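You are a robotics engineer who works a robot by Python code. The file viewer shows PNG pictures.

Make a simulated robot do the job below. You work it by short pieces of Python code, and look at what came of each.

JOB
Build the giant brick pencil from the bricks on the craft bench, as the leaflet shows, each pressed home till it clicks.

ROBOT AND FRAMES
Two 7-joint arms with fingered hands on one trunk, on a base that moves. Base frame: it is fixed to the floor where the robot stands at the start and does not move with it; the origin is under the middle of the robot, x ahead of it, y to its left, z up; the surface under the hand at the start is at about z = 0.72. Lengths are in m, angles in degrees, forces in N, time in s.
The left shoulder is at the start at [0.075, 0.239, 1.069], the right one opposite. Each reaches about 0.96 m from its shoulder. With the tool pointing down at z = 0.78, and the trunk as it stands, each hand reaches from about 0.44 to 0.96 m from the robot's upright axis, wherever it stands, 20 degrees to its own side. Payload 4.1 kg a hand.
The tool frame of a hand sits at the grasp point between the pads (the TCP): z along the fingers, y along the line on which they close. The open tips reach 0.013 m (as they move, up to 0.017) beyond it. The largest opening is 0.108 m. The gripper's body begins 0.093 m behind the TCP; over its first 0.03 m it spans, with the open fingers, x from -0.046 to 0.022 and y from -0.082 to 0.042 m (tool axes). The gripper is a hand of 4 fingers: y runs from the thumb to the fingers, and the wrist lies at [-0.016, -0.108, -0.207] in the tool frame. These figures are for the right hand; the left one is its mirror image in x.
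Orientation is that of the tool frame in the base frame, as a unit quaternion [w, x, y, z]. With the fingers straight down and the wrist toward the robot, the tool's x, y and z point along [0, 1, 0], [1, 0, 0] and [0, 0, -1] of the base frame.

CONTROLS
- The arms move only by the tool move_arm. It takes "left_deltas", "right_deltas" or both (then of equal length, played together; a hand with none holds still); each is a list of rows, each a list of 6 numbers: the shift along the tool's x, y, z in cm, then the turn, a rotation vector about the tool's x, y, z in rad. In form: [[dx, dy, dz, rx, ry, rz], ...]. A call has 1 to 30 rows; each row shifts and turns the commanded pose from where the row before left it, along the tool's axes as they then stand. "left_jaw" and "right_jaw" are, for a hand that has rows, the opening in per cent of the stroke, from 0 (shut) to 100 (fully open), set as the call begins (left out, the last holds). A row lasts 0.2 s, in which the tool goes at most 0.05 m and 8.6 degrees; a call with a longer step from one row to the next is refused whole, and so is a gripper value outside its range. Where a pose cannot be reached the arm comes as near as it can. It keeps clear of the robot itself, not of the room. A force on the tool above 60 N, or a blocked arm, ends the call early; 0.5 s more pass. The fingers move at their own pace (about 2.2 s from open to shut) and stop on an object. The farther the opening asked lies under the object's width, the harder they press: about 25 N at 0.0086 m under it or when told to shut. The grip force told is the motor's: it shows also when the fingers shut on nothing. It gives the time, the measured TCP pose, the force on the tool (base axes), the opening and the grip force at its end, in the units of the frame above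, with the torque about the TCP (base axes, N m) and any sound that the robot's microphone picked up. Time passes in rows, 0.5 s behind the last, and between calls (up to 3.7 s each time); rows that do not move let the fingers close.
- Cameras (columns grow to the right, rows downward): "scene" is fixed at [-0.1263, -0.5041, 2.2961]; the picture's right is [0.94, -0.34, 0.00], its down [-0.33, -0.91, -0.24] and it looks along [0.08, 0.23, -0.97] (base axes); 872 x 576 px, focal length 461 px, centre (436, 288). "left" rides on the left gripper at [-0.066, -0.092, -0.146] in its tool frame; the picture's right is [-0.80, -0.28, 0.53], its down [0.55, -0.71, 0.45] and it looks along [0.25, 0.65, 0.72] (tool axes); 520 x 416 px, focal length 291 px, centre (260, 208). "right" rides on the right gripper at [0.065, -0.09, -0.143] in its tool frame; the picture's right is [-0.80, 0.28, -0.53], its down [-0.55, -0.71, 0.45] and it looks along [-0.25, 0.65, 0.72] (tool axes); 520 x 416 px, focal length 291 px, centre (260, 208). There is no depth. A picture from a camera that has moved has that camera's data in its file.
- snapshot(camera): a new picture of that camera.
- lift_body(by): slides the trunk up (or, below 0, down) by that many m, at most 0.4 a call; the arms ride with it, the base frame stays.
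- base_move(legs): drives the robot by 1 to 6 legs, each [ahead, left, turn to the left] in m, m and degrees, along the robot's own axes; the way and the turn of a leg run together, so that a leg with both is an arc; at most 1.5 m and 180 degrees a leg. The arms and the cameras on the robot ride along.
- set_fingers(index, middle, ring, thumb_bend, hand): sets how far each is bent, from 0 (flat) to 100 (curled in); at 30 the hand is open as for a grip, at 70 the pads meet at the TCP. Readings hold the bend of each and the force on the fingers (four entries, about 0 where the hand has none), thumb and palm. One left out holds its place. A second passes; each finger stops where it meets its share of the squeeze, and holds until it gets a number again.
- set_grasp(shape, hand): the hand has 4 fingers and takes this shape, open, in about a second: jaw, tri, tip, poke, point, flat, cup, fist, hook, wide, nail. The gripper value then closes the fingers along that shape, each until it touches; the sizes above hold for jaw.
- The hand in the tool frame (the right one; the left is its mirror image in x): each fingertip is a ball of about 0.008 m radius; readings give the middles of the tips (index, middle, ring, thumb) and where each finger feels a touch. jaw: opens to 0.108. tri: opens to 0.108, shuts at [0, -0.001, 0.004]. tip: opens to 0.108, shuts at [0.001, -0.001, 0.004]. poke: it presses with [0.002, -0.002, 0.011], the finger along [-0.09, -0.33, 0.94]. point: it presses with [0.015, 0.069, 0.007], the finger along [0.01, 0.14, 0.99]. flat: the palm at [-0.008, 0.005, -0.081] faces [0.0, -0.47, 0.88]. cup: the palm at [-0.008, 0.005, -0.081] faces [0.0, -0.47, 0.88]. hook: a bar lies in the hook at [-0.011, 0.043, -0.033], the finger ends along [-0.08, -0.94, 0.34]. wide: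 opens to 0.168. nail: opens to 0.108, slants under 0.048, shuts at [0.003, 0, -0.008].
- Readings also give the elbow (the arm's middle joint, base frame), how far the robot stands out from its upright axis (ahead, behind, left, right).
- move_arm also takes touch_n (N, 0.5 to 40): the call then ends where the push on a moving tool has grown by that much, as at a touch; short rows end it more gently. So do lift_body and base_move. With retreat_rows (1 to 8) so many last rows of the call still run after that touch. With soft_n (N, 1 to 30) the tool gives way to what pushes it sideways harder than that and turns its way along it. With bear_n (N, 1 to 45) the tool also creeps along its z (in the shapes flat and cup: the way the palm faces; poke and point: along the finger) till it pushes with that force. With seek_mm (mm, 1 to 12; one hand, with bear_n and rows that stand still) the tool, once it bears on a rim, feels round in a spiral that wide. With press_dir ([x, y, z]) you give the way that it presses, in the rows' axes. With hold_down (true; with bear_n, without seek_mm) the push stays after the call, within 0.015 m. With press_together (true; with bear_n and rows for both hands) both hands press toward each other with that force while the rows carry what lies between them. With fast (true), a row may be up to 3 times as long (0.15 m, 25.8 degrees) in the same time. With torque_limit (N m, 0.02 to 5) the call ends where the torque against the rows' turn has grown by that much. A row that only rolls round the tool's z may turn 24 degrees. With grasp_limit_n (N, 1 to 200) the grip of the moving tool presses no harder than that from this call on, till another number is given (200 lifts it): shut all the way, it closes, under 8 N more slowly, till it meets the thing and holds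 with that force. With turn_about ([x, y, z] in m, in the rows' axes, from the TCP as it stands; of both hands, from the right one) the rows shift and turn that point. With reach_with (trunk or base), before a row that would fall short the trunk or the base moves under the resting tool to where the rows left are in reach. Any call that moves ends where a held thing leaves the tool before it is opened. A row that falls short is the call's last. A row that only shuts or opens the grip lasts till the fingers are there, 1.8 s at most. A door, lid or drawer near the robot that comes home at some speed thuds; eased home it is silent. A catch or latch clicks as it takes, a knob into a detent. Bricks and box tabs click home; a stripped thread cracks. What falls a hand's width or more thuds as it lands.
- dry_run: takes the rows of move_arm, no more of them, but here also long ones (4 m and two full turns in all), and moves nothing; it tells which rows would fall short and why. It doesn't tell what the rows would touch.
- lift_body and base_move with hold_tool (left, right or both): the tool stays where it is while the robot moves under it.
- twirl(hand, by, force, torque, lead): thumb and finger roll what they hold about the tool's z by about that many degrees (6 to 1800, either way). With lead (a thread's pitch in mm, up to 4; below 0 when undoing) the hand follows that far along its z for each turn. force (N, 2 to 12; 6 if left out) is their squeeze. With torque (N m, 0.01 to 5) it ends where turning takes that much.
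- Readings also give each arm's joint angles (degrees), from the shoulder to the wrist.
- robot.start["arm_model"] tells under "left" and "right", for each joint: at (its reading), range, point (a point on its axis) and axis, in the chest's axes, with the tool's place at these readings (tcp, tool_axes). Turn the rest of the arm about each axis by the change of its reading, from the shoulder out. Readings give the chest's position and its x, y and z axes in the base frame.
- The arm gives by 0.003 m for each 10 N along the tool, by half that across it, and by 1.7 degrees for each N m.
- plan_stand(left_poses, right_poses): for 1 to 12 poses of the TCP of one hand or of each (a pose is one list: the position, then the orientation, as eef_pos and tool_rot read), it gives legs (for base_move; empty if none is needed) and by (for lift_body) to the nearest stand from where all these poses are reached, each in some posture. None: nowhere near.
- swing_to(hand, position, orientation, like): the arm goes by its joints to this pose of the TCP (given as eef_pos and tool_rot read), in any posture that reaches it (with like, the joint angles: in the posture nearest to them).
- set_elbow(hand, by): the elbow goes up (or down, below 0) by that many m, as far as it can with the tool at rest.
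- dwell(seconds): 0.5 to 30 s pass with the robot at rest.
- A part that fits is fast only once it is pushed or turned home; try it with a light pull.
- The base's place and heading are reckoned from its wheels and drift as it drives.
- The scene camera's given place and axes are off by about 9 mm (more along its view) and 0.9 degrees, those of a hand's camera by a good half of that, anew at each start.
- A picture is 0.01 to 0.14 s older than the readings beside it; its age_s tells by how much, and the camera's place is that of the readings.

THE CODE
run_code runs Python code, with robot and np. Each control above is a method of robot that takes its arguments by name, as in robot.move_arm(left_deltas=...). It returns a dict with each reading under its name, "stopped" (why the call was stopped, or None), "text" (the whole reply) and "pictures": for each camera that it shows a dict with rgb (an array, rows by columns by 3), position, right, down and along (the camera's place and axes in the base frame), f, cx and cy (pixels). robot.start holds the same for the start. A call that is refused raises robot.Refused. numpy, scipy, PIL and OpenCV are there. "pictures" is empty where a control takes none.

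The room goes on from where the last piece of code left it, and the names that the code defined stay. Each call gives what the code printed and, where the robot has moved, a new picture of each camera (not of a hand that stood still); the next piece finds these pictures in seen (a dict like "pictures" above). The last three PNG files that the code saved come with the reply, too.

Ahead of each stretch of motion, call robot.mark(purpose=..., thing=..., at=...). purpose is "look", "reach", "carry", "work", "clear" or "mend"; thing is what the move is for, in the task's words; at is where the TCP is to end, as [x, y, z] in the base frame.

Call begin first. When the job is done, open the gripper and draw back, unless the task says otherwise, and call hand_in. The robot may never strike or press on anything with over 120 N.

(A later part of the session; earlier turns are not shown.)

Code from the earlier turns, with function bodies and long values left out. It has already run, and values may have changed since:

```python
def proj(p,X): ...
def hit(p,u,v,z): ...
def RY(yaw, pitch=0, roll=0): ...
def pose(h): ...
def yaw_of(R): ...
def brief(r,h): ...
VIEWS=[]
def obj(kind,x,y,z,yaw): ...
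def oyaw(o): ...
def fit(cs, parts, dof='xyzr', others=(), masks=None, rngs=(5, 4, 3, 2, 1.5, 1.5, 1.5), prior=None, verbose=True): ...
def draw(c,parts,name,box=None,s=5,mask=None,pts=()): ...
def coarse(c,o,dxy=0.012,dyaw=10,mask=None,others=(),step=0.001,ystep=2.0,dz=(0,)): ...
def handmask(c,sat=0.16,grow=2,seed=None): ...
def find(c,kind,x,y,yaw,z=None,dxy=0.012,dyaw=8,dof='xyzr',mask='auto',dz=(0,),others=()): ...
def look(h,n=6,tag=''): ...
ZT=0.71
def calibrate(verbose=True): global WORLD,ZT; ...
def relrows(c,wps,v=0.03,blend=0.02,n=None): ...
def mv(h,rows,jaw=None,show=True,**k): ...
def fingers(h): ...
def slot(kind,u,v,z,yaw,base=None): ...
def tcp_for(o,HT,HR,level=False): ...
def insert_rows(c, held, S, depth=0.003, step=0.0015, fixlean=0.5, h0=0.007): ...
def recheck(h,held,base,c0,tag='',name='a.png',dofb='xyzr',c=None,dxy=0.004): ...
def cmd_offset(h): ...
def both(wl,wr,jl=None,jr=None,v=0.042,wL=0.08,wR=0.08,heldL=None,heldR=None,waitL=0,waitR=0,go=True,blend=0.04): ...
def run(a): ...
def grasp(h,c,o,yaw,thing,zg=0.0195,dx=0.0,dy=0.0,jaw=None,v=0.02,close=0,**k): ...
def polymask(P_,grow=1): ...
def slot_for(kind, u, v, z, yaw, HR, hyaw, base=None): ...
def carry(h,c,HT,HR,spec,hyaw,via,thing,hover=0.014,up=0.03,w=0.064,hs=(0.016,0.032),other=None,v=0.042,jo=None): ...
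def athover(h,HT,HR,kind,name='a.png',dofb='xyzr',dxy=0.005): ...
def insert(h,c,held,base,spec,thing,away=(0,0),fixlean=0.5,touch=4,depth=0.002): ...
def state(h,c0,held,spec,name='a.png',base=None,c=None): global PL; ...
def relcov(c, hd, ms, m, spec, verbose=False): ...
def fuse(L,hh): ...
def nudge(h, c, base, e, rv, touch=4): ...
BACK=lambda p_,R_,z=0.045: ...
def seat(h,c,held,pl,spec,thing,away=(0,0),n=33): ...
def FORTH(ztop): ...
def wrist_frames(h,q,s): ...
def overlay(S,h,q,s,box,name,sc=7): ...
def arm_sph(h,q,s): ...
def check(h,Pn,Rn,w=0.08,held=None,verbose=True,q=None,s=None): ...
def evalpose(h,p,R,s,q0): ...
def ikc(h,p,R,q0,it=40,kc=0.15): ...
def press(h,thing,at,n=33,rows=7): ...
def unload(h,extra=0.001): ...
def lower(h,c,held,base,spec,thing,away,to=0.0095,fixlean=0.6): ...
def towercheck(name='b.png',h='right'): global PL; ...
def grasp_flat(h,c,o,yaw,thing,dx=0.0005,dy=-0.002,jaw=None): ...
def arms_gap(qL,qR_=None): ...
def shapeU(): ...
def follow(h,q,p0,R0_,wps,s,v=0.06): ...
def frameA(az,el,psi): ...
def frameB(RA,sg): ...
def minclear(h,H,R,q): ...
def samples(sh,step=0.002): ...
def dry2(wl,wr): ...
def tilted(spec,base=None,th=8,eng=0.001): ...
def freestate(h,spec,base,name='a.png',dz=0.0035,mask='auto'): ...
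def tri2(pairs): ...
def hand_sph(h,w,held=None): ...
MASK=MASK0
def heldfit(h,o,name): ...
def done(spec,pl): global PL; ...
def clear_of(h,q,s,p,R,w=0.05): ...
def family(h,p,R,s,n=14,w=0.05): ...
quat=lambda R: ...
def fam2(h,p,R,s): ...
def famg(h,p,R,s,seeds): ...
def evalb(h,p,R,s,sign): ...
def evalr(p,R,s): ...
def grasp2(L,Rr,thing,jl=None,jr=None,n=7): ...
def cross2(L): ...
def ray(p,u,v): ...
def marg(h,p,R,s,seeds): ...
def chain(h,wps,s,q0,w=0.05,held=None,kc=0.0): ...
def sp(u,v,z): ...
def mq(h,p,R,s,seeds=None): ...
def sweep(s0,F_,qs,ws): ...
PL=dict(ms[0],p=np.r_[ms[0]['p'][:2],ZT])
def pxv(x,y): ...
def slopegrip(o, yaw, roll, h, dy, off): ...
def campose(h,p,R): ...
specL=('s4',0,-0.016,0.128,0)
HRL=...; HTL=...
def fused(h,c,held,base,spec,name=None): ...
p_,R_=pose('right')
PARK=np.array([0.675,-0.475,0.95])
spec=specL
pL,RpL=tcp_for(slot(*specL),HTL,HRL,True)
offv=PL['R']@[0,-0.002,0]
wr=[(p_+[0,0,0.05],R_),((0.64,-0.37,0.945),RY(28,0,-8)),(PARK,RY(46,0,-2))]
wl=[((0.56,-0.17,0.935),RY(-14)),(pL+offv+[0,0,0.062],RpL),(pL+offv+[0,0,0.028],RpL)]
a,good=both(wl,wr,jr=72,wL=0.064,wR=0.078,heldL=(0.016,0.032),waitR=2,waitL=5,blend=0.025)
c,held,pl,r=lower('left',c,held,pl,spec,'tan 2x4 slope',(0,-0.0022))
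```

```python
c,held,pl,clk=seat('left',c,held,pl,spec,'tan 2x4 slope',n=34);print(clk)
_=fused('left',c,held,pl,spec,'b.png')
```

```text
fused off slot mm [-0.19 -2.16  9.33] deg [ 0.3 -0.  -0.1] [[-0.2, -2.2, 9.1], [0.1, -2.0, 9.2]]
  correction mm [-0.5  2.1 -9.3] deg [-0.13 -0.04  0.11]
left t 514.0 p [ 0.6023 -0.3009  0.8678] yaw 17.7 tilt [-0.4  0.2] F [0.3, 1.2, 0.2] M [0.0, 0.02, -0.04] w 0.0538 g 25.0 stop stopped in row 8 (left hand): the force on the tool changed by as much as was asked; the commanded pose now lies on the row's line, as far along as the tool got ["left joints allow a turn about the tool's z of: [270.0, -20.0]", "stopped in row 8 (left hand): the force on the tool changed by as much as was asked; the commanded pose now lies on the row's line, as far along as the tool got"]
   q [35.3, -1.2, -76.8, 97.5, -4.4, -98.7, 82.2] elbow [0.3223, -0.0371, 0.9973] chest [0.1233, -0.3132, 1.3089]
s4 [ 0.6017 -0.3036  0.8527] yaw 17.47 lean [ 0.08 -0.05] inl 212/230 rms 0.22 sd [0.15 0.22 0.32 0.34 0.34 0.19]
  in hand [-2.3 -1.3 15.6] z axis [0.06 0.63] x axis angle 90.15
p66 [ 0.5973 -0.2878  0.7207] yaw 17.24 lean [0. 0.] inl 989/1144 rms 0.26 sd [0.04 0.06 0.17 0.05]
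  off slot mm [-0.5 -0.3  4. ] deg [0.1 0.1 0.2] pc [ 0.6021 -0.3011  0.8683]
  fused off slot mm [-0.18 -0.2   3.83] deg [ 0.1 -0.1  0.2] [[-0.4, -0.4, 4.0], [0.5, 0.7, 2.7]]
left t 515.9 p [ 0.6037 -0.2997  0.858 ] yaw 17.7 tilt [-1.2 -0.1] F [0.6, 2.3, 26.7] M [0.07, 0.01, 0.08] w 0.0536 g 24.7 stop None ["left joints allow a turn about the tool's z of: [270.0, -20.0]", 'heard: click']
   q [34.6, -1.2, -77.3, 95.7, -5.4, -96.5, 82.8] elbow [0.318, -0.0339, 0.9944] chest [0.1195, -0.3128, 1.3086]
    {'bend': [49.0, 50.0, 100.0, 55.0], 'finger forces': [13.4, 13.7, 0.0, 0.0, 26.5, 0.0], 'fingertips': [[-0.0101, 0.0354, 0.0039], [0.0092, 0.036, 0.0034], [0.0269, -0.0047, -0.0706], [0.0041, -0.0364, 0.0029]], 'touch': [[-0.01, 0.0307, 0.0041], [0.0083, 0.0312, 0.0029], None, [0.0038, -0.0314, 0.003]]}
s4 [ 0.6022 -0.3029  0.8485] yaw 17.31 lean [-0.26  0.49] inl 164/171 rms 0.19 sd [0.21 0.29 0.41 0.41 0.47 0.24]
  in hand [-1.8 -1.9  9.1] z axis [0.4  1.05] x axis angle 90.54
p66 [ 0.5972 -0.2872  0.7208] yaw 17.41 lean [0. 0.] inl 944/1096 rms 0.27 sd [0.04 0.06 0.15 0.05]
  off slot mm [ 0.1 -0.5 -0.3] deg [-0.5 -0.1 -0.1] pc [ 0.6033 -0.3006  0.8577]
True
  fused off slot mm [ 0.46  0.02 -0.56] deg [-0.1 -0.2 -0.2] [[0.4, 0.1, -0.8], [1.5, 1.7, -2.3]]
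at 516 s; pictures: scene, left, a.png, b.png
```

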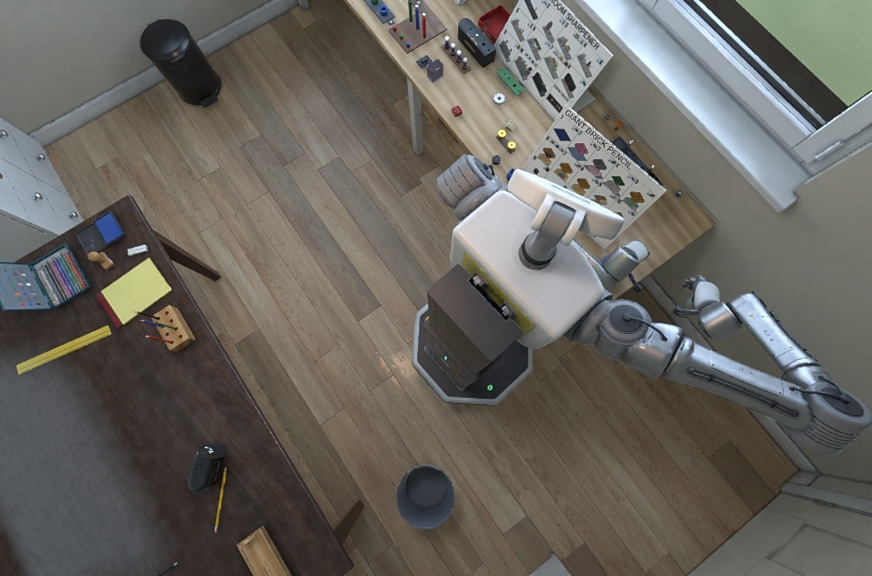

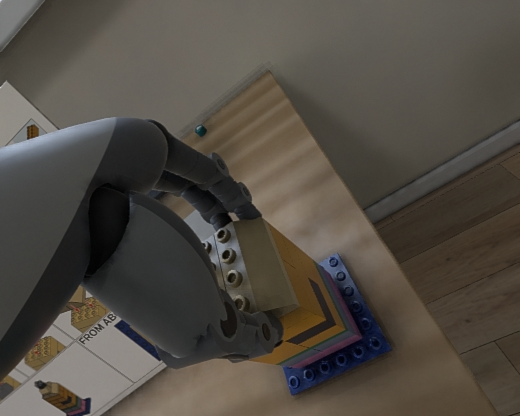

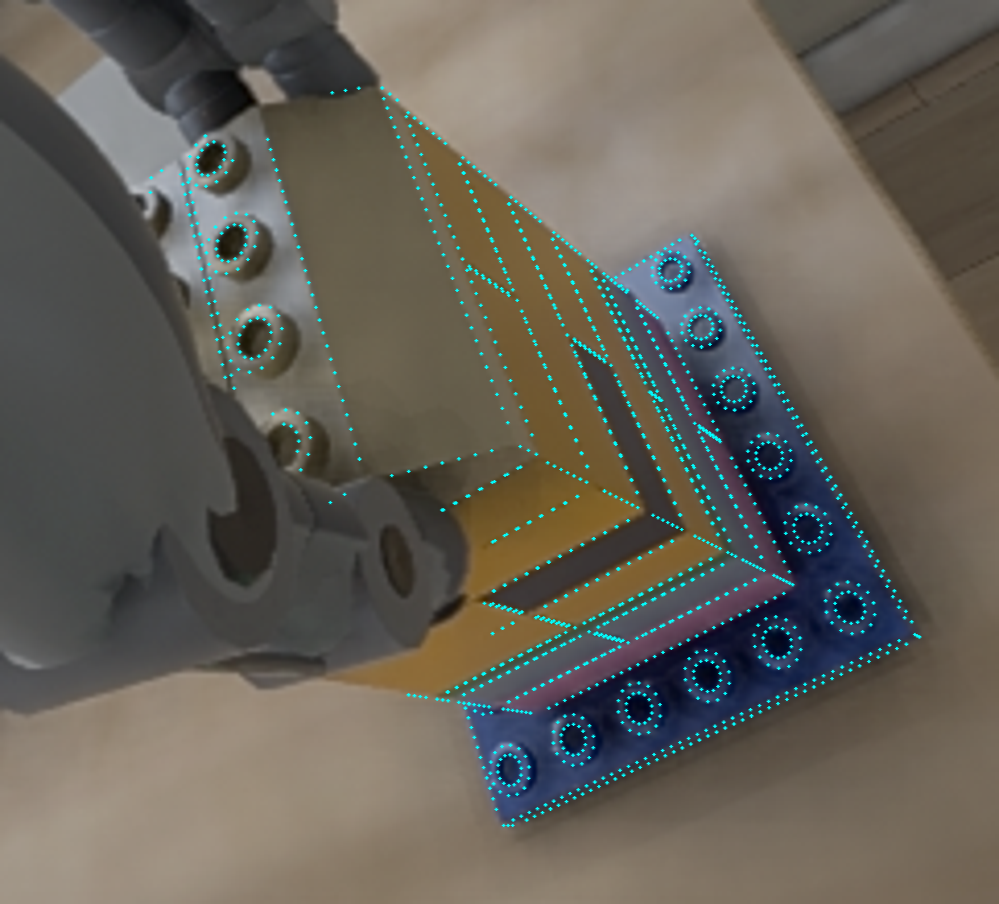

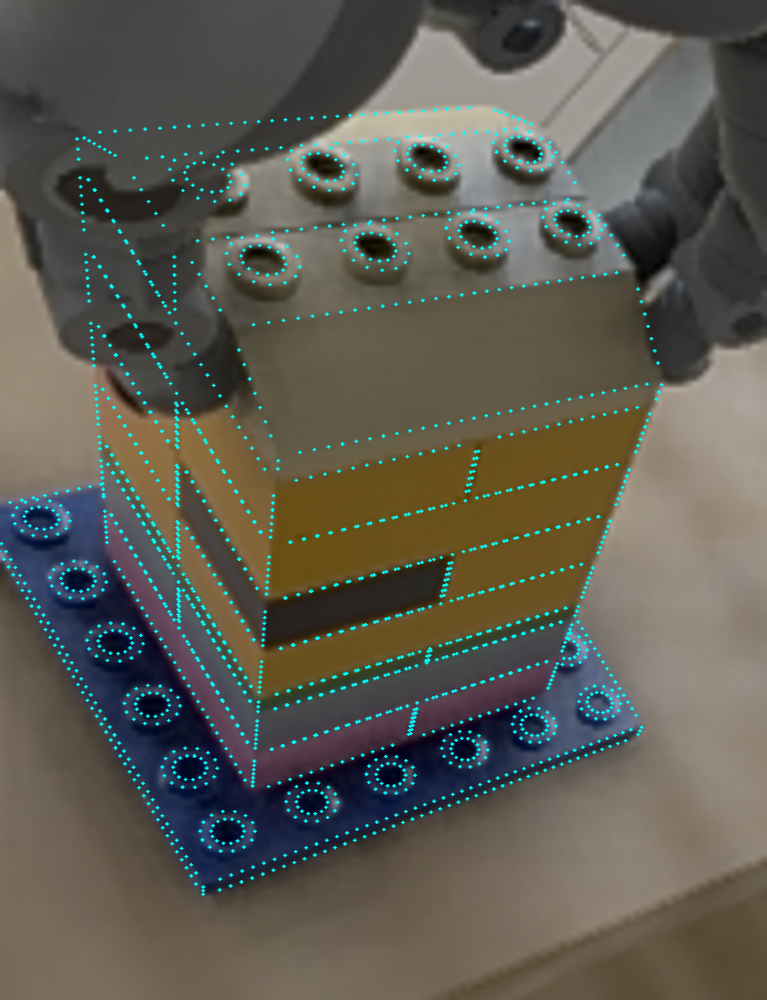

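```python
done(spec,pl);robot.mark(purpose='clear',thing='tan 2x4 slope',at=list(pose('left')[0]+[0,0,0.05]))
unload('left');p_,R_=pose('left')
o2a=obj('s2',*WORLD['s2a'][:2],ZT,WORLD['s2a'][2]);gL,RL=slopegrip(o2a,oyaw(o2a)-180,0,0.0148,0.0,0.0021)
wl=[(p_+[0,0,0.06],R_),((0.56,-0.17,0.915),RY(-20)),((0.48,-0.03,0.85),RY(-62)),(gL+[0,0,0.075],RL),(gL+[0,0,0.05],RL)]
a,good=both(wl,None,jl=70,wL=0.076,waitL=2,blend=0.03);print(good)
if good:
    robot.mark(purpose='reach',thing='tan 2x2 slope',at=list(gL));r=run(a)
    cL=look('left',8,'s2a');o2a=find(cL,'s2',*WORLD['s2a'],dof='xyr');draw(cL,[o2a],'a.png',mask=handmask(cL),s=8)
    cr,ms=towercheck('b.png')
```

```text
unload 0.0135
left t 516.8 p [ 0.6018 -0.3011  0.8595] yaw 17.8 tilt [-0.7  0.4] F [1.1, -0.3, 0.9] M [0.05, -0.11, 0.0] w 0.0531 g 25.3 stop None ["left joints allow a turn about the tool's z of: [270.0, -20.0]"]
   q [34.4, -1.2, -77.1, 96.3, -5.5, -97.5, 82.3] elbow [0.3173, -0.0384, 0.9928] chest [0.1225, -0.3121, 1.3076]
left rows 17 margin (11, 1) q [ 49.  62. -93. 116.  82. -27. -42.] {'hand-tower': (0.005, 0, 13)}
rows 19 dry: every row is in reach
True
left t 522.7 p [0.447  0.023  0.7832] yaw -73.8 tilt [-0.5 -0.4] F [-0.3, 0.6, 0.7] M [-0.03, -0.02, 0.02] w 0.0744 g 0.0 stop None ["left joints allow a turn about the tool's z of: [220.0, -190.0]"]
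   q [50.4, 60.9, -94.2, 115.4, 81.6, -25.5, -41.2] elbow [0.2162, 0.2904, 1.203] chest [0.1221, -0.3101, 1.3091]
s2 [0.4514 0.0219 0.7208] yaw 105.87 lean [0. 0.] inl 146/155 rms 0.27 sd [0.07 0.08 0.32]
p66 [ 0.5948 -0.2861  0.7223] yaw 16.53 lean [0. 0.] inl 1436/1712 rms 0.29 sd [0.03 0.1  0.15 0.05]
at 523 s; pictures: scene, left, a.png, b.png
```

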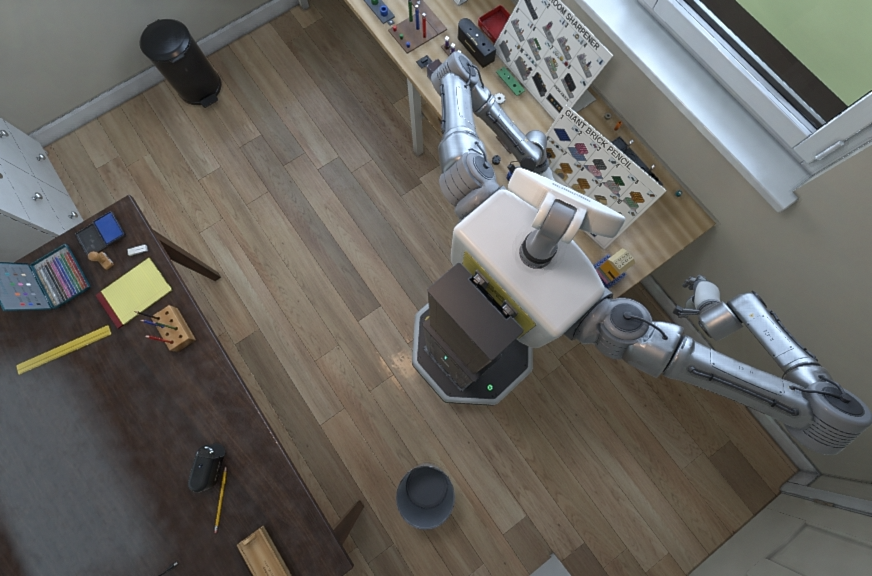

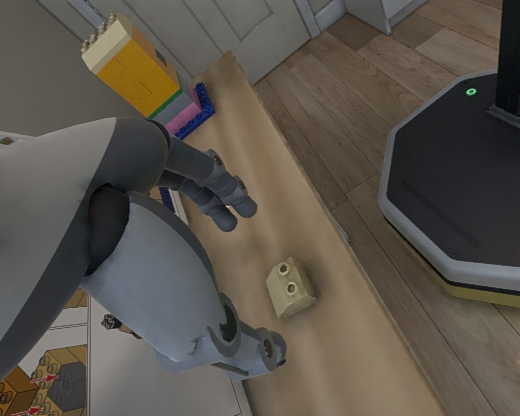

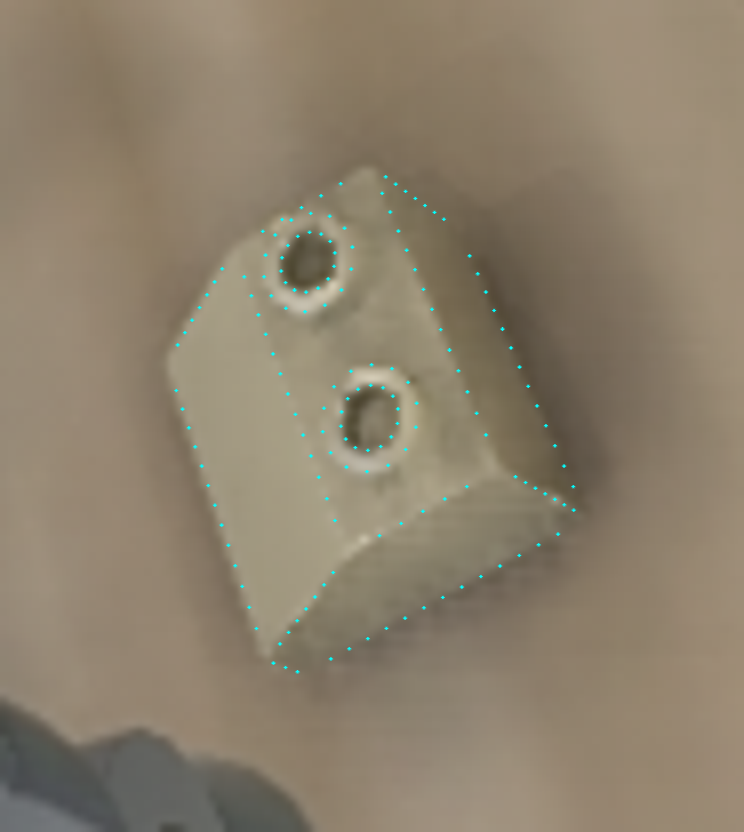

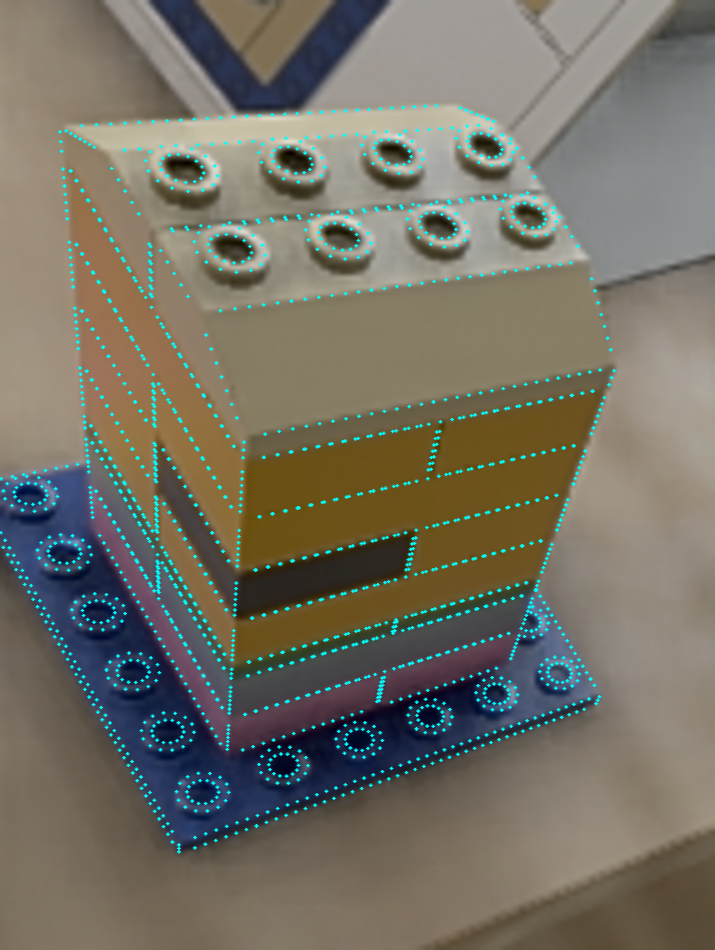

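```python
def graspS(c,o,yaw,thing,jaw=44,h=0.0145,off=0.0021):
    g,Rg=slopegrip(o,yaw,0,h,0.0,off);robot.mark(purpose='reach',thing=thing,at=list(g))
    r=mv('left',relrows(c,[(g+[0,0,0.03],Rg),(g,Rg)],v=0.016,blend=0.012),jaw=jaw,show=False)
    if r['stopped'] or np.linalg.norm(r['left_ft_force'])>2.5 or max(r['left_finger forces'])>1: brief(r,'left');fingers('left');raise RuntimeError('touched on the way down')
    c2=look('left',6,'down');m=handmask(c2);q=fit(c2,coarse(c2,o,0.004,3,m,step=0.0005,ystep=1),'xyr',masks=m,rngs=(2,1.5,1.5))
    T=(((c2['tips']@c2['Rc'].T+c2['pc'])-q['p'])@q['R']*1e3)[[0,1,3]];print(T.round(1).tolist())
    lo=T[:2,1].min();hi=T[:2,1].max();zl=T[np.argmin(T[:2,1]),2];edge=-15.75+max(0,zl-7)*15.75/12.2;print('margins',round(lo-edge,1),round(15.75-hi,1))
    if min(lo-edge,15.75-hi)<1.8: draw(c2,[q],'a.png',mask=m,s=8);raise RuntimeError('off')
    r=mv('left',[[0]*6],jaw=0);fingers('left');return heldfit('left',q,'a.png')
cL,hL,HTL,HRL=graspS(cL,o2a,oyaw(o2a)-180,'tan 2x2 slope')
```

```text
s2 [0.4498 0.0232 0.7208] yaw 105.48 lean [0. 0.] inl 132/147 rms 0.28 sd [0.06 0.08 0.31]
[[-30.4, 10.6, 10.0], [-30.5, -8.1, 9.8], [32.8, -1.2, 10.7]]
margins 3.9 5.2
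left t 525.5 p [0.4492 0.0222 0.7335] yaw -74.1 tilt [ 0.4 -0.1] F [0.2, 0.3, -0.1] M [-0.01, -0.03, -0.03] w 0.0287 g 24.5 stop None ["left joints allow a turn about the tool's z of: [220.0, -170.0]"]
   q [47.4, 56.1, -95.0, 108.2, 81.8, -23.9, -45.2] elbow [0.221, 0.2754, 1.1708] chest [0.1221, -0.3103, 1.3091]
    {'bend': [61.0, 61.0, 96.0, 59.0], 'finger forces': [4.5, 3.6, 0.0, 0.0, 8.0, 0.0], 'fingertips': [[-0.0094, 0.0201, 0.0041], [0.0093, 0.0205, 0.0036], [0.0269, -0.0065, -0.0611], [0.0007, -0.0228, 0.0026]], 'touch': [[-0.0085, 0.0151, 0.0033], [0.0096, 0.0157, 0.0034], None, [0.0006, -0.0174, 0.0029]]}
s2 [0.4497 0.0252 0.7213] yaw 103.54 lean [-1.    0.56] inl 86/93 rms 0.18 sd [0.42 0.37 0.67 0.51 0.35 0.44]
  in hand [ 2.1 -1.8 13.1] z axis [-0.67 -1.19] x axis angle -87.82
at 526 s; pictures: scene, left, a.png
```

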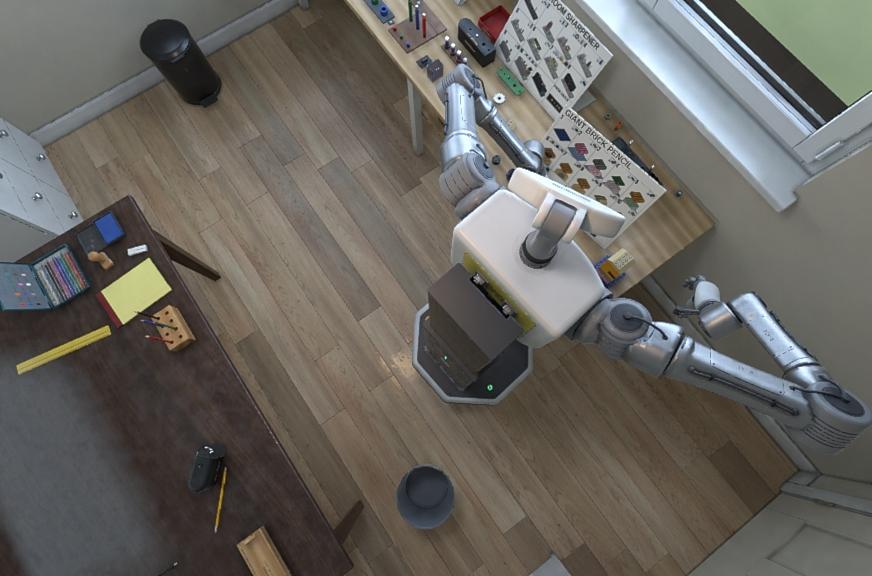

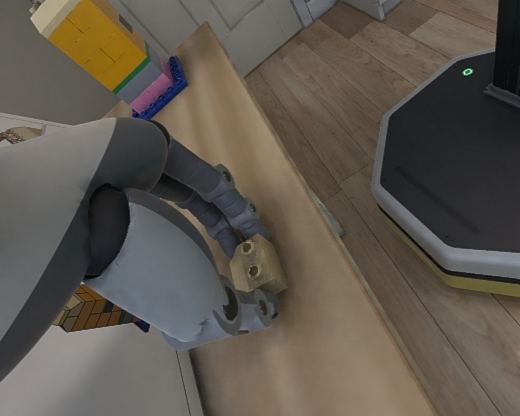

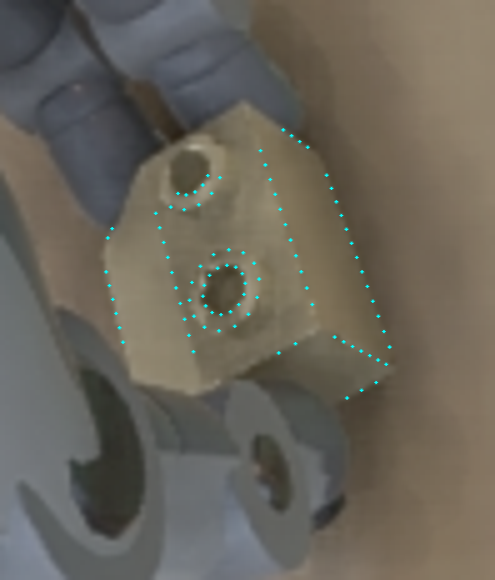

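```python
_MASK0=MASK
COLORMASK=True
def MASK(c):return handmask(c,grow=1) if COLORMASK else _MASK0(c)
cL,hL,HTL,HRL=heldfit('left',hL,'b.png')
p_,R_=pose('left')
spec,pf,a,good=carry('left',None,HTL,HRL,('s2',0.016,0,0.1472,90),-74,[(p_+[0,0,0.04],-74),((0.50,-0.07,0.865),-74),((0.575,-0.19,0.93),None)],'tan 2x2 slope',hover=0.014,up=0.03,w=0.032,hs=(0.016,0.016))
print(spec,pf,good)
if good:
    robot.mark(purpose='carry',thing='tan 2x2 slope',at=list(pf));r=run(a);fingers('left')
    c,held,pl=athover('left',HTL,HRL,'s2');_=fused('left',c,held,pl,spec,'b.png')
```

```text
s2 [0.4497 0.0252 0.7213] yaw 103.46 lean [-1.1   0.65] inl 108/118 rms 0.20 sd [0.39 0.34 0.61 0.51 0.32 0.41]
  in hand [ 2.1 -1.7 13.1] z axis [-0.74 -1.31] x axis angle -87.73
left rows 13 margin (21, 5) q [ 60.  21. -80. 105.  59. -50.   2.] {'hand-pencil': (0.047, 0, 23), 'hand-tower': (0.004, 12, 23)}
rows 13 dry: every row is in reach
('s2', 0.016, 0, 0.1472, 90) [ 0.60876722 -0.28390285  0.88112779] True
left t 528.6 p [ 0.609  -0.2831  0.8951] yaw -71.4 tilt [-0.4  0.2] F [0.9, -1.1, 0.3] M [0.0, 0.0, 0.02] w 0.0245 g 24.8 stop None ["left joints allow a turn about the tool's z of: [180.0, -110.0]"]
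   q [62.8, 22.0, -84.5, 105.8, 58.5, -45.5, 5.5] elbow [0.4129, 0.1162, 1.1551] chest [0.1239, -0.311, 1.3095]
    {'bend': [61.0, 61.0, 100.0, 59.0], 'finger forces': [12.3, 10.5, 0.0, 0.0, 22.8, 0.0], 'fingertips': [[-0.0093, 0.0202, 0.0034], [0.0098, 0.0205, 0.0045], [0.027, -0.004, -0.0708], [0.0008, -0.0221, 0.0022]], 'touch': [[-0.0096, 0.0154, 0.0037], [0.0096, 0.015, 0.0035], None, [0.0011, -0.0165, 0.0034]]}
s2 [ 0.6095 -0.2809  0.8829] yaw 107.77 lean [-1.73  0.19] inl 105/112 rms 0.22 sd [0.45 0.35 0.65 0.54 0.36 0.39]
  in hand [ 2.5 -1.4 13. ] z axis [-1.27 -0.46] x axis angle -89.16
p66 [ 0.5958 -0.2839  0.7219] yaw 16.43 lean [0. 0.] inl 1142/1487 rms 0.30 sd [0.04 0.04 0.15 0.05]
  rel to base mm [ 14.   -1.  161.1] yaw 91.34 pc [ 0.6075 -0.283   0.8959]
  fused off slot mm [-2.09 -0.68 14.45] deg [-0.5 -1.4  1.4] [[-2.6, -0.8, 13.9], [-1.0, 1.1, 13.1]]
at 529 s; pictures: scene, left, a.png, b.png
```

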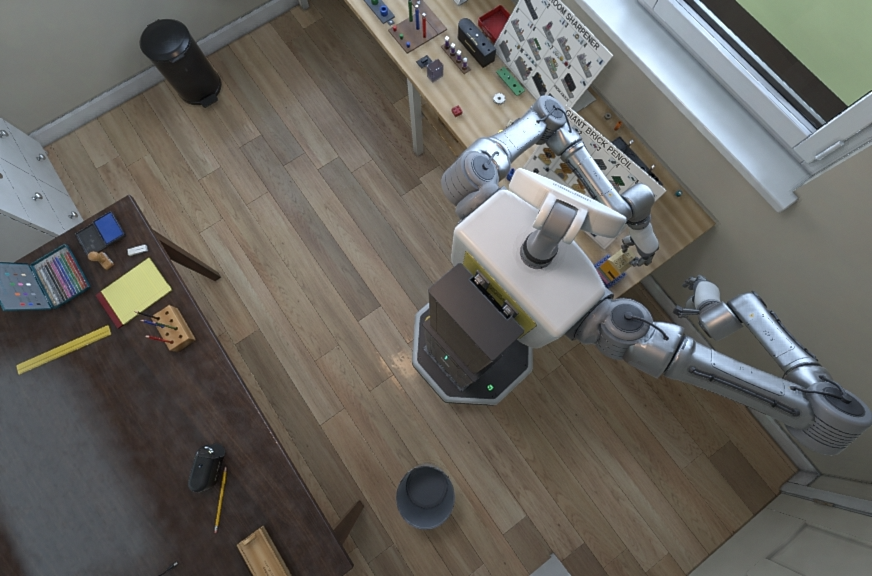

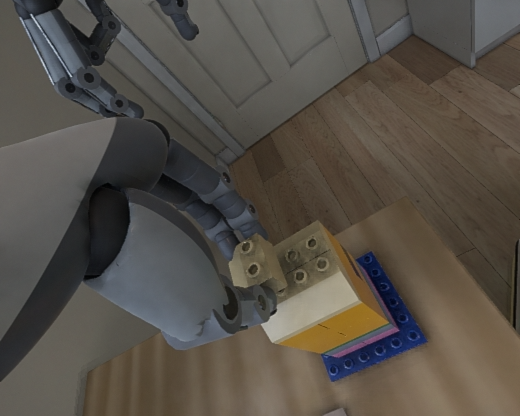

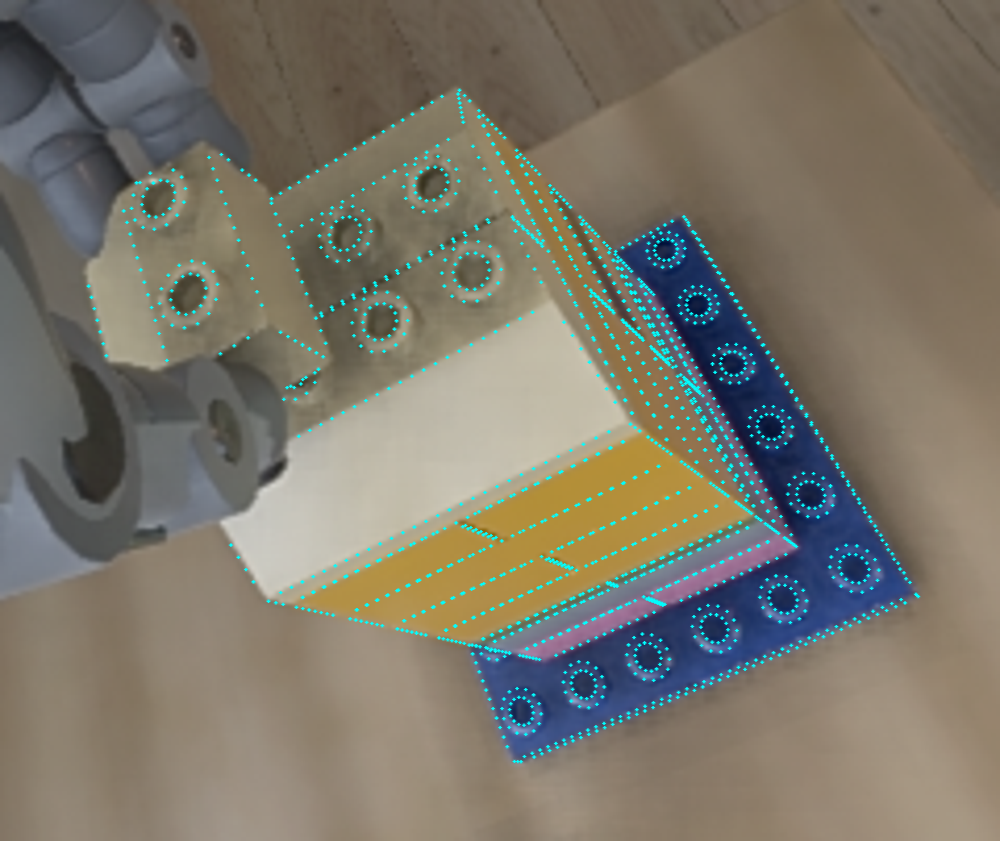

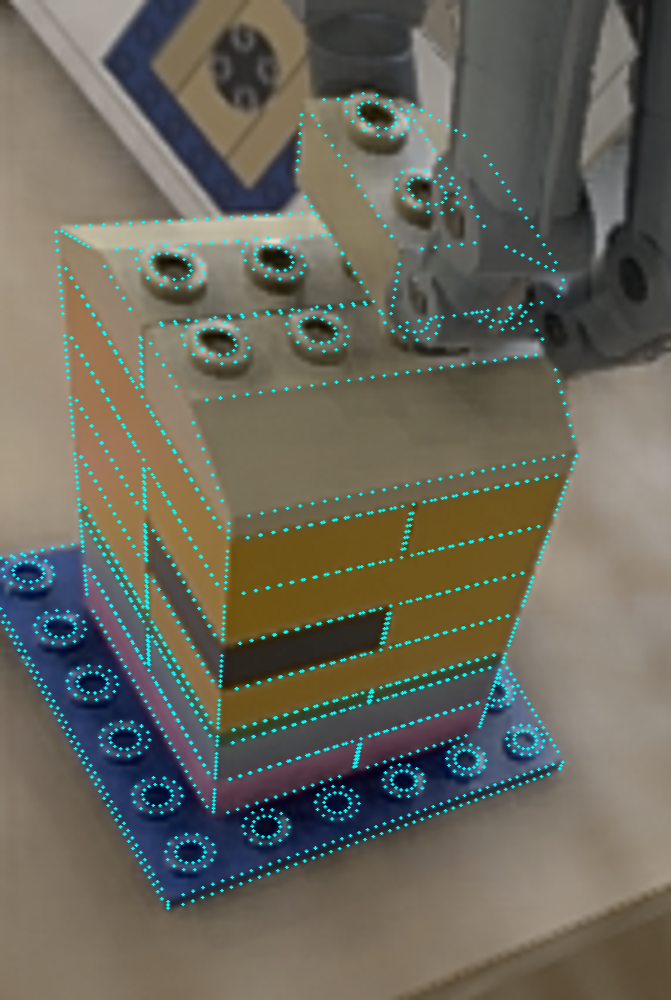

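```python
c,held,pl,clk=seat('left',c,held,pl,spec,'tan 2x2 slope',n=21);print(clk)
_=fused('left',c,held,pl,spec,'b.png')
```

```text
fused off slot mm [-2.08 -0.7  14.44] deg [-0.5 -1.4  1.4] [[-2.6, -0.8, 13.9], [-1.0, 1.1, 13.1]]
  correction mm [  1.8   1.3 -14.4] deg [ 0.05  0.72 -1.42]
left t 531.0 p [ 0.61   -0.2831  0.883 ] yaw -72.3 tilt [ 0.2 -0.4] F [-0.9, -0.6, 0.6] M [0.03, -0.02, 0.0] w 0.0248 g 24.8 stop stopped in row 9 (left hand): the force on the tool changed by as much as was asked; the commanded pose now lies on the row's line, as far along as the tool got ["left joints allow a turn about the tool's z of: [180.0, -120.0]", "stopped in row 9 (left hand): the force on the tool changed by as much as was asked; the commanded pose now lies on the row's line, as far along as the tool got"]
   q [63.1, 21.3, -85.2, 103.6, 61.0, -44.6, 2.7] elbow [0.4141, 0.1131, 1.156] chest [0.124, -0.3113, 1.3094]
s2 [ 0.6123 -0.2808  0.8711] yaw 106.61 lean [-1.43 -0.19] inl 104/113 rms 0.24 sd [0.42 0.35 0.66 0.56 0.35 0.4 ]
  in hand [ 2.5 -1.5 12.9] z axis [-1.9  -0.51] x axis angle -89.00
p66 [ 0.5967 -0.285   0.7208] yaw 16.46 lean [0. 0.] inl 1209/1448 rms 0.30 sd [0.04 0.04 0.14 0.04]
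  off slot mm [ 0.2 -0.4  3.1] deg [-0.2 -1.4  0.2] pc [ 0.6106 -0.283   0.884 ]
  fused off slot mm [ 0.06 -0.2   3.23] deg [ 0.  -1.3  0.2] [[-0.3, -0.3, 3.1], [0.5, 1.1, 1.6]]
left t 532.9 p [ 0.6124 -0.2833  0.8785] yaw -72.4 tilt [-0.  -0.5] F [1.1, 1.6, 19.5] M [0.03, 0.04, 0.04] w 0.0259 g 25.2 stop None ["left joints allow a turn about the tool's z of: [170.0, -110.0]", 'heard: click']
   q [62.5, 21.0, -85.3, 102.7, 60.8, -43.9, 2.1] elbow [0.4158, 0.1103, 1.152] chest [0.1215, -0.3111, 1.309]
    {'bend': [62.0, 62.0, 100.0, 57.0], 'finger forces': [13.7, 12.0, 0.0, 0.0, 26.5, 0.0], 'fingertips': [[-0.0091, 0.0195, 0.0041], [0.0089, 0.0196, 0.0028], [0.027, -0.004, -0.0708], [0.0009, -0.0215, 0.0021]], 'touch': [[-0.0093, 0.0138, 0.0038], [0.0093, 0.0159, 0.0032], None, [0.0011, -0.0173, 0.0022]]}
s2 [ 0.6141 -0.2825  0.8653] yaw 105.88 lean [-1.42  1.48] inl 95/105 rms 0.22 sd [0.88 0.75 1.26 0.92 0.65 0.58]
  in hand [ 3.3 -0.3 13.1] z axis [-1.27 -1.86] x axis angle -88.23
p66 [ 0.5966 -0.285   0.7205] yaw 16.37 lean [0. 0.] inl 1211/1477 rms 0.30 sd [0.04 0.04 0.13 0.04]
  off slot mm [ 1.5 -2.5 -2.4] deg [-1.8 -0.9 -0.5] pc [ 0.6111 -0.2838  0.8785]
True
  fused off slot mm [ 1.92 -3.24 -3.08] deg [-2.3 -1.  -0.7] [[1.2, -1.9, -2.4], [4.2, 0.7, -7.1]]
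at 533 s; pictures: scene, left, a.png, b.png
```

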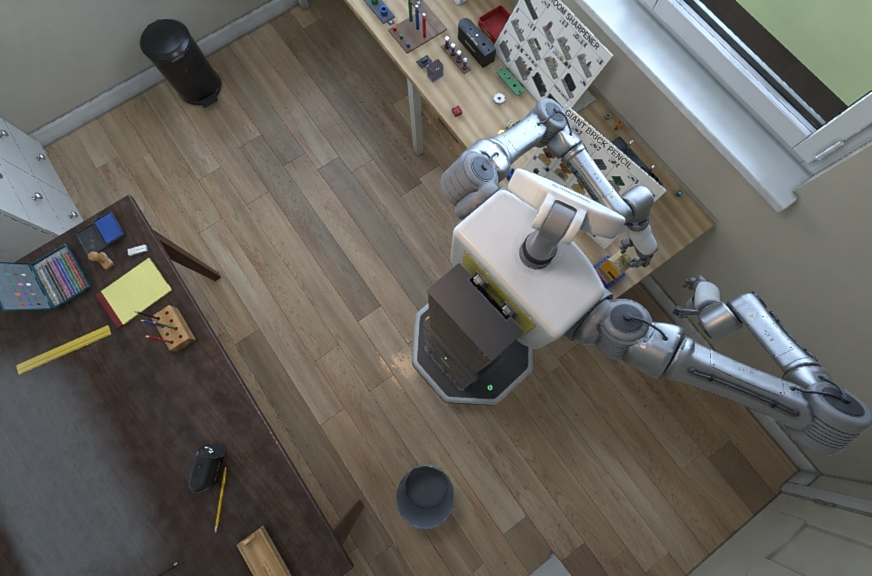

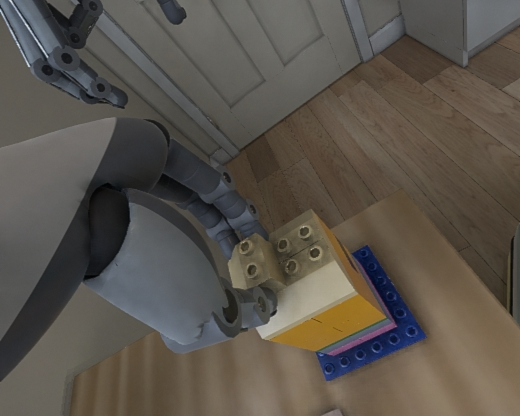

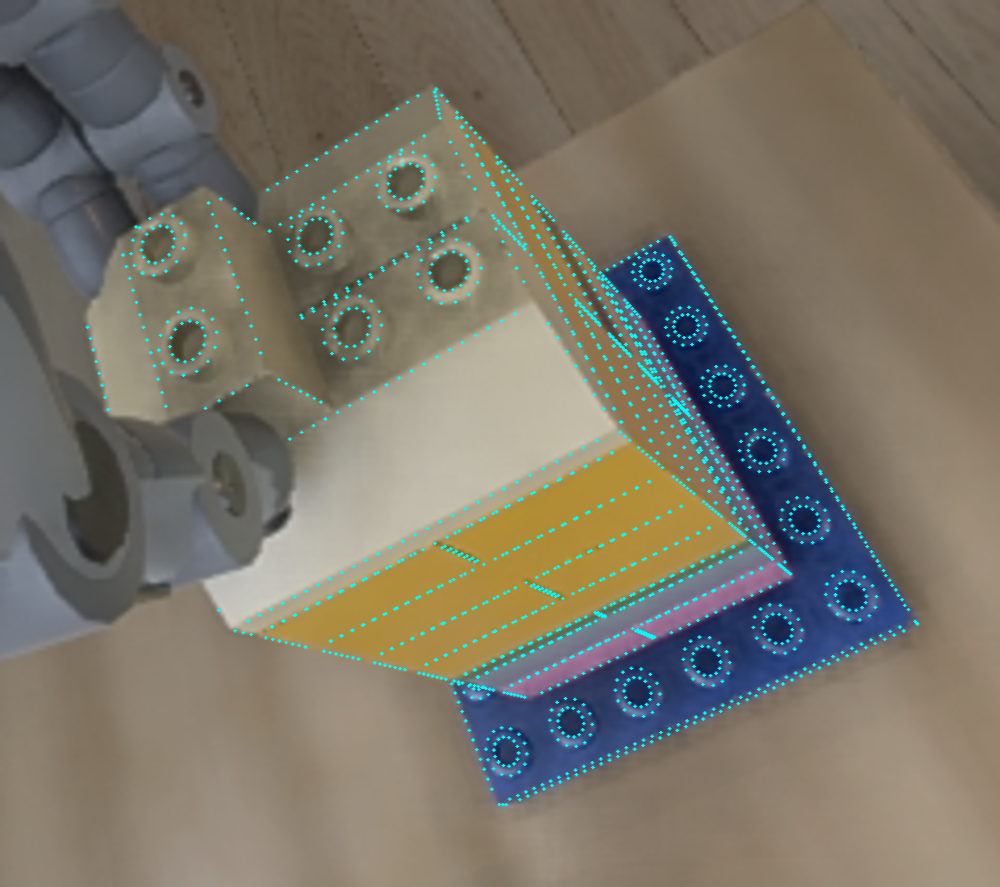

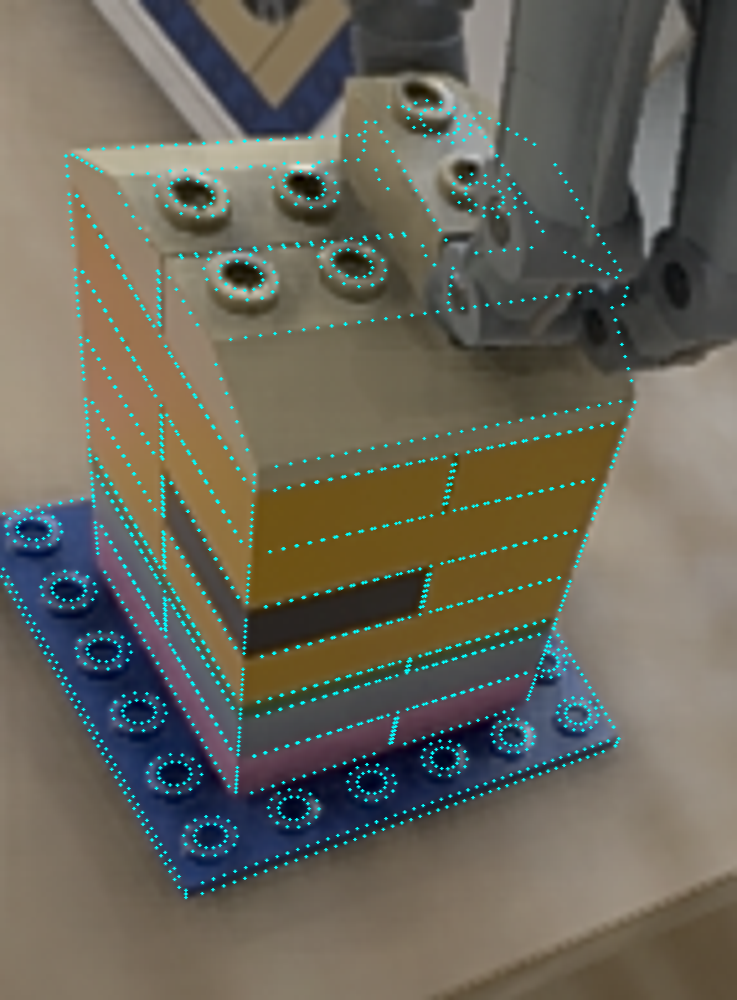

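```python
done(spec,pl)
X=np.array([[0.494,0.3655,ZT+0.01],[0.45,0.31,ZT+0.02]]);L=[]
for v in VIEWS:
    try:
        if ((X-v['position'])@v['along']).min()<0.05:continue
        uv=proj(v,X)
        if (uv>15).all() and (uv[:,0]<505).all() and (uv[:,1]<400).all():
            m=handmask(v)
            if not m[uv[:,1].astype(int),uv[:,0].astype(int)].any():L.append((float(round(np.linalg.norm(X[0]-v['position']),3)),v['id'],v['hand'],v['tag'],v['tcp'].round(2).tolist(),round(yaw_of(v['Rt']))))
    except Exception as e:pass
L.sort();print(L[:25])
o2b=obj('s2',*WORLD['s2b'][:2],ZT,WORLD['s2b'][2])
for (d,i,*_),nm in zip([L[0],L[min(3,len(L)-1)]],('a.png','b.png')):
    v=VIEWS[i];uv=proj(v,X);b=(int(max(0,uv[:,0].min()-70)),int(max(0,uv[:,1].min()-70)),int(min(520,uv[:,0].max()+70)),int(min(416,uv[:,1].max()+70)));print(i,b)
    draw(v,[o2b],nm,box=b,s=4,pts=[(o2b['p']+o2b['R']@[x,y,0.01],0.008) for x,y in ((-0.032,0.001),(0.031,0.0115),(0.031,-0.0075))])
```

```text
[(0.167, 42, 'left', 'the first green plate down', [0.48, 0.42, 0.73], 26), (0.168, 43, 'left', 'green1 held', [0.48, 0.42, 0.74], 26), (0.169, 46, 'left', 'green1 held', [0.47, 0.42, 0.73], 24), (0.171, 44, 'left', 'green1 held', [0.48, 0.42, 0.74], 26), (0.175, 47, 'left', 'green1 lifted', [0.48, 0.42, 0.74], 24), (0.177, 45, 'left', 'green1 lifted', [0.48, 0.42, 0.74], 26), (0.23, 31, 'left', 'green1', [0.47, 0.42, 0.8], 26), (0.23, 41, 'left', 'green1', [0.47, 0.42, 0.8], 26), (0.243, 50, 'left', 'green1 nail', [0.46, 0.43, 0.75], -68), (0.246, 52, 'left', 'green1 lifted', [0.46, 0.43, 0.76], -68), (0.271, 49, 'left', 'green1 side', [0.46, 0.44, 0.79], -67), (0.308, 129, 'left', 'held', [0.39, 0.49, 0.74], -67), (0.312, 21, 'left', 'gray1', [0.39, 0.4, 0.81], -44), (0.314, 82, 'left', 'g2 held', [0.39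, 0.49, 0.75], -69), (0.315, 81, 'left', 'g2 ends', [0.39, 0.49, 0.75], -69), (0.361, 120, 'left', 'mid', [0.42, 0.36, 0.9], -68)]
42 (265, 157, 520, 372)
44 (269, 163, 520, 380)
at 533 s; pictures: a.png, b.png
```

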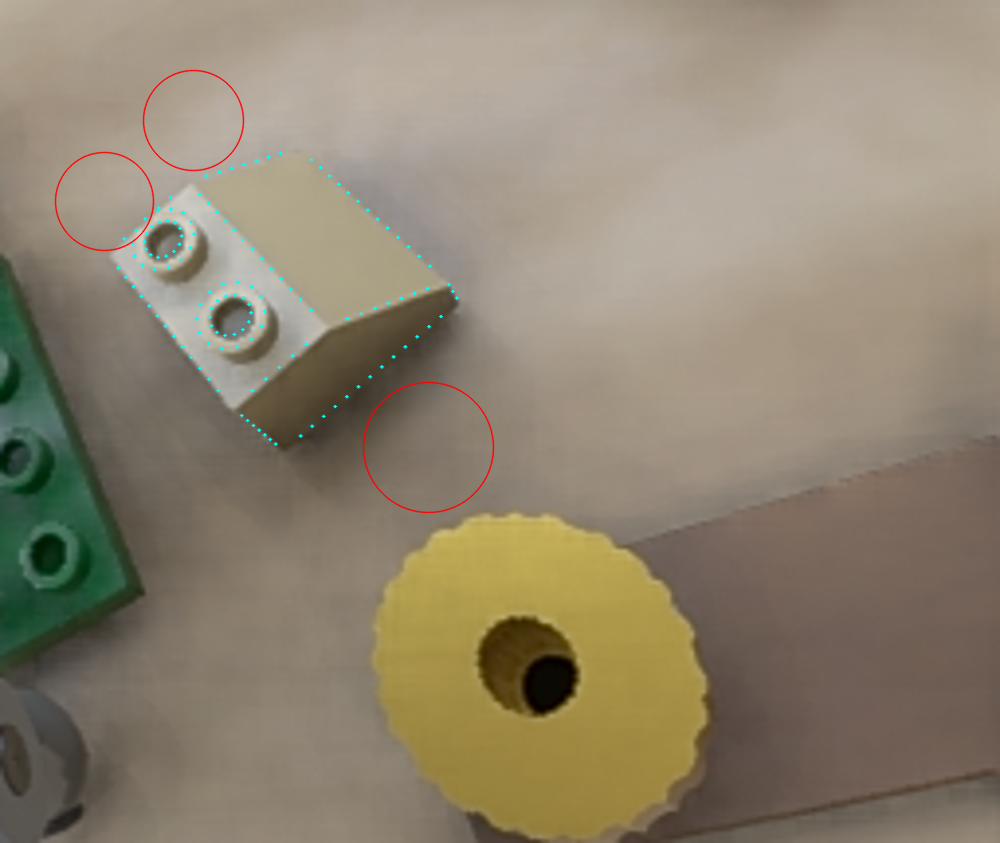

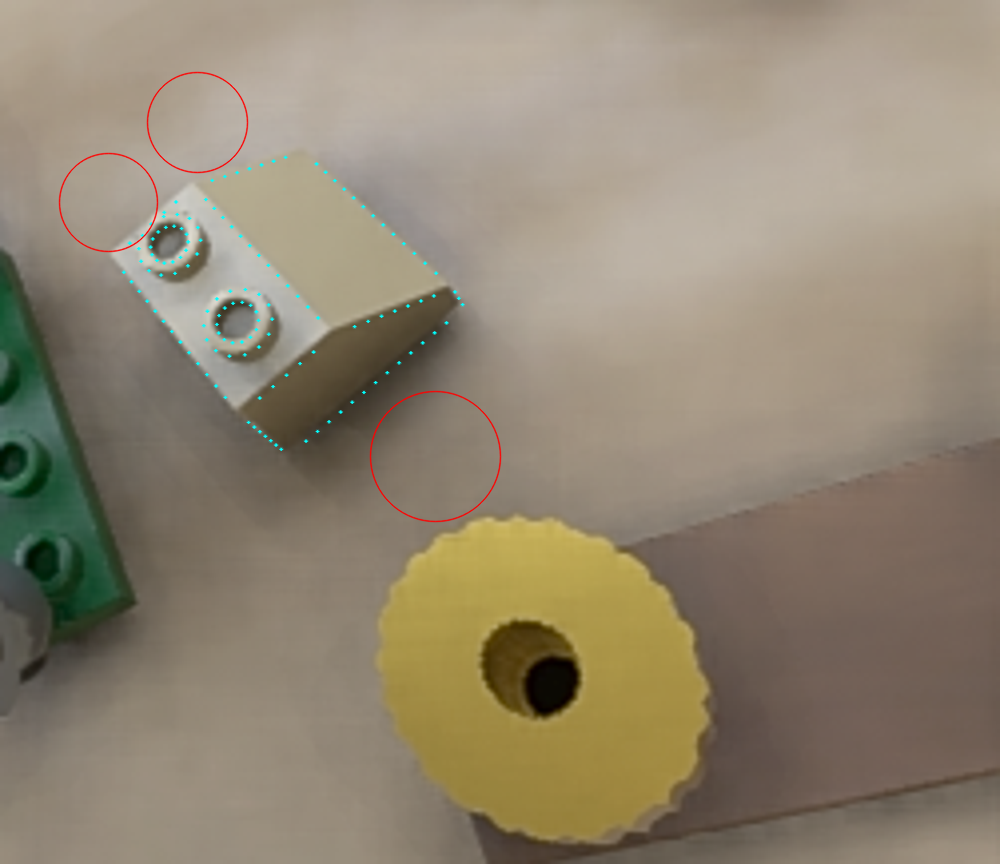

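```python
from scipy.ndimage import label
def yellow(v,guess):
    im=v['rgb'].astype(float);m=(im[...,0]>1.7*im[...,2]+15)&(im[...,1]>0.8*im[...,0])&(im[...,0]>80);return m
v=VIEWS[42];sc_=1000/255;uv1=(265+528/sc_,157+665/sc_)
for i in (49,31):
    w=VIEWS[i];zs=np.arange(0.73,0.77,0.005);pts=[(hit(v,*uv1,z),0.001) for z in zs];uv=proj(w,np.array([q[0] for q in pts]));b=(int(max(0,uv[:,0].min()-45)),int(max(0,uv[:,1].min()-45)),int(min(520,uv[:,0].max()+45)),int(min(416,uv[:,1].max()+45)))
    draw(w,[o2b],'a.png' if i==49 else 'b.png',box=b,s=7,pts=pts)
for z in (0.74,0.745,0.75,0.755):
    P=hit(v,*uv1,z);rim=[hit(v,265+x/sc_,157+y/sc_,z) for x,y in ((375,640),(520,513),(708,700),(570,838),(440,535))];print(z,(o2b['R'].T@(P-o2b['p'])*1e3).round(1),[round(np.linalg.norm(q-P)*1e3,1) for q in rim])
```

```text
0.74 [-58.5   9.   19.2] [np.float64(15.3), np.float64(15.3), np.float64(15.4), np.float64(15.4), np.float64(15.1)]
0.745 [-59.5   8.8  24.2] [np.float64(14.7), np.float64(14.8), np.float64(14.9), np.float64(14.8), np.float64(14.6)]
0.75 [-60.5   8.6  29.2] [np.float64(14.2), np.float64(14.2), np.float64(14.3), np.float64(14.2), np.float64(14.0)]
0.755 [-61.5   8.4  34.2] [np.float64(13.6), np.float64(13.6), np.float64(13.7), np.float64(13.6), np.float64(13.4)]
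at 533 s; pictures: a.png, b.png
```

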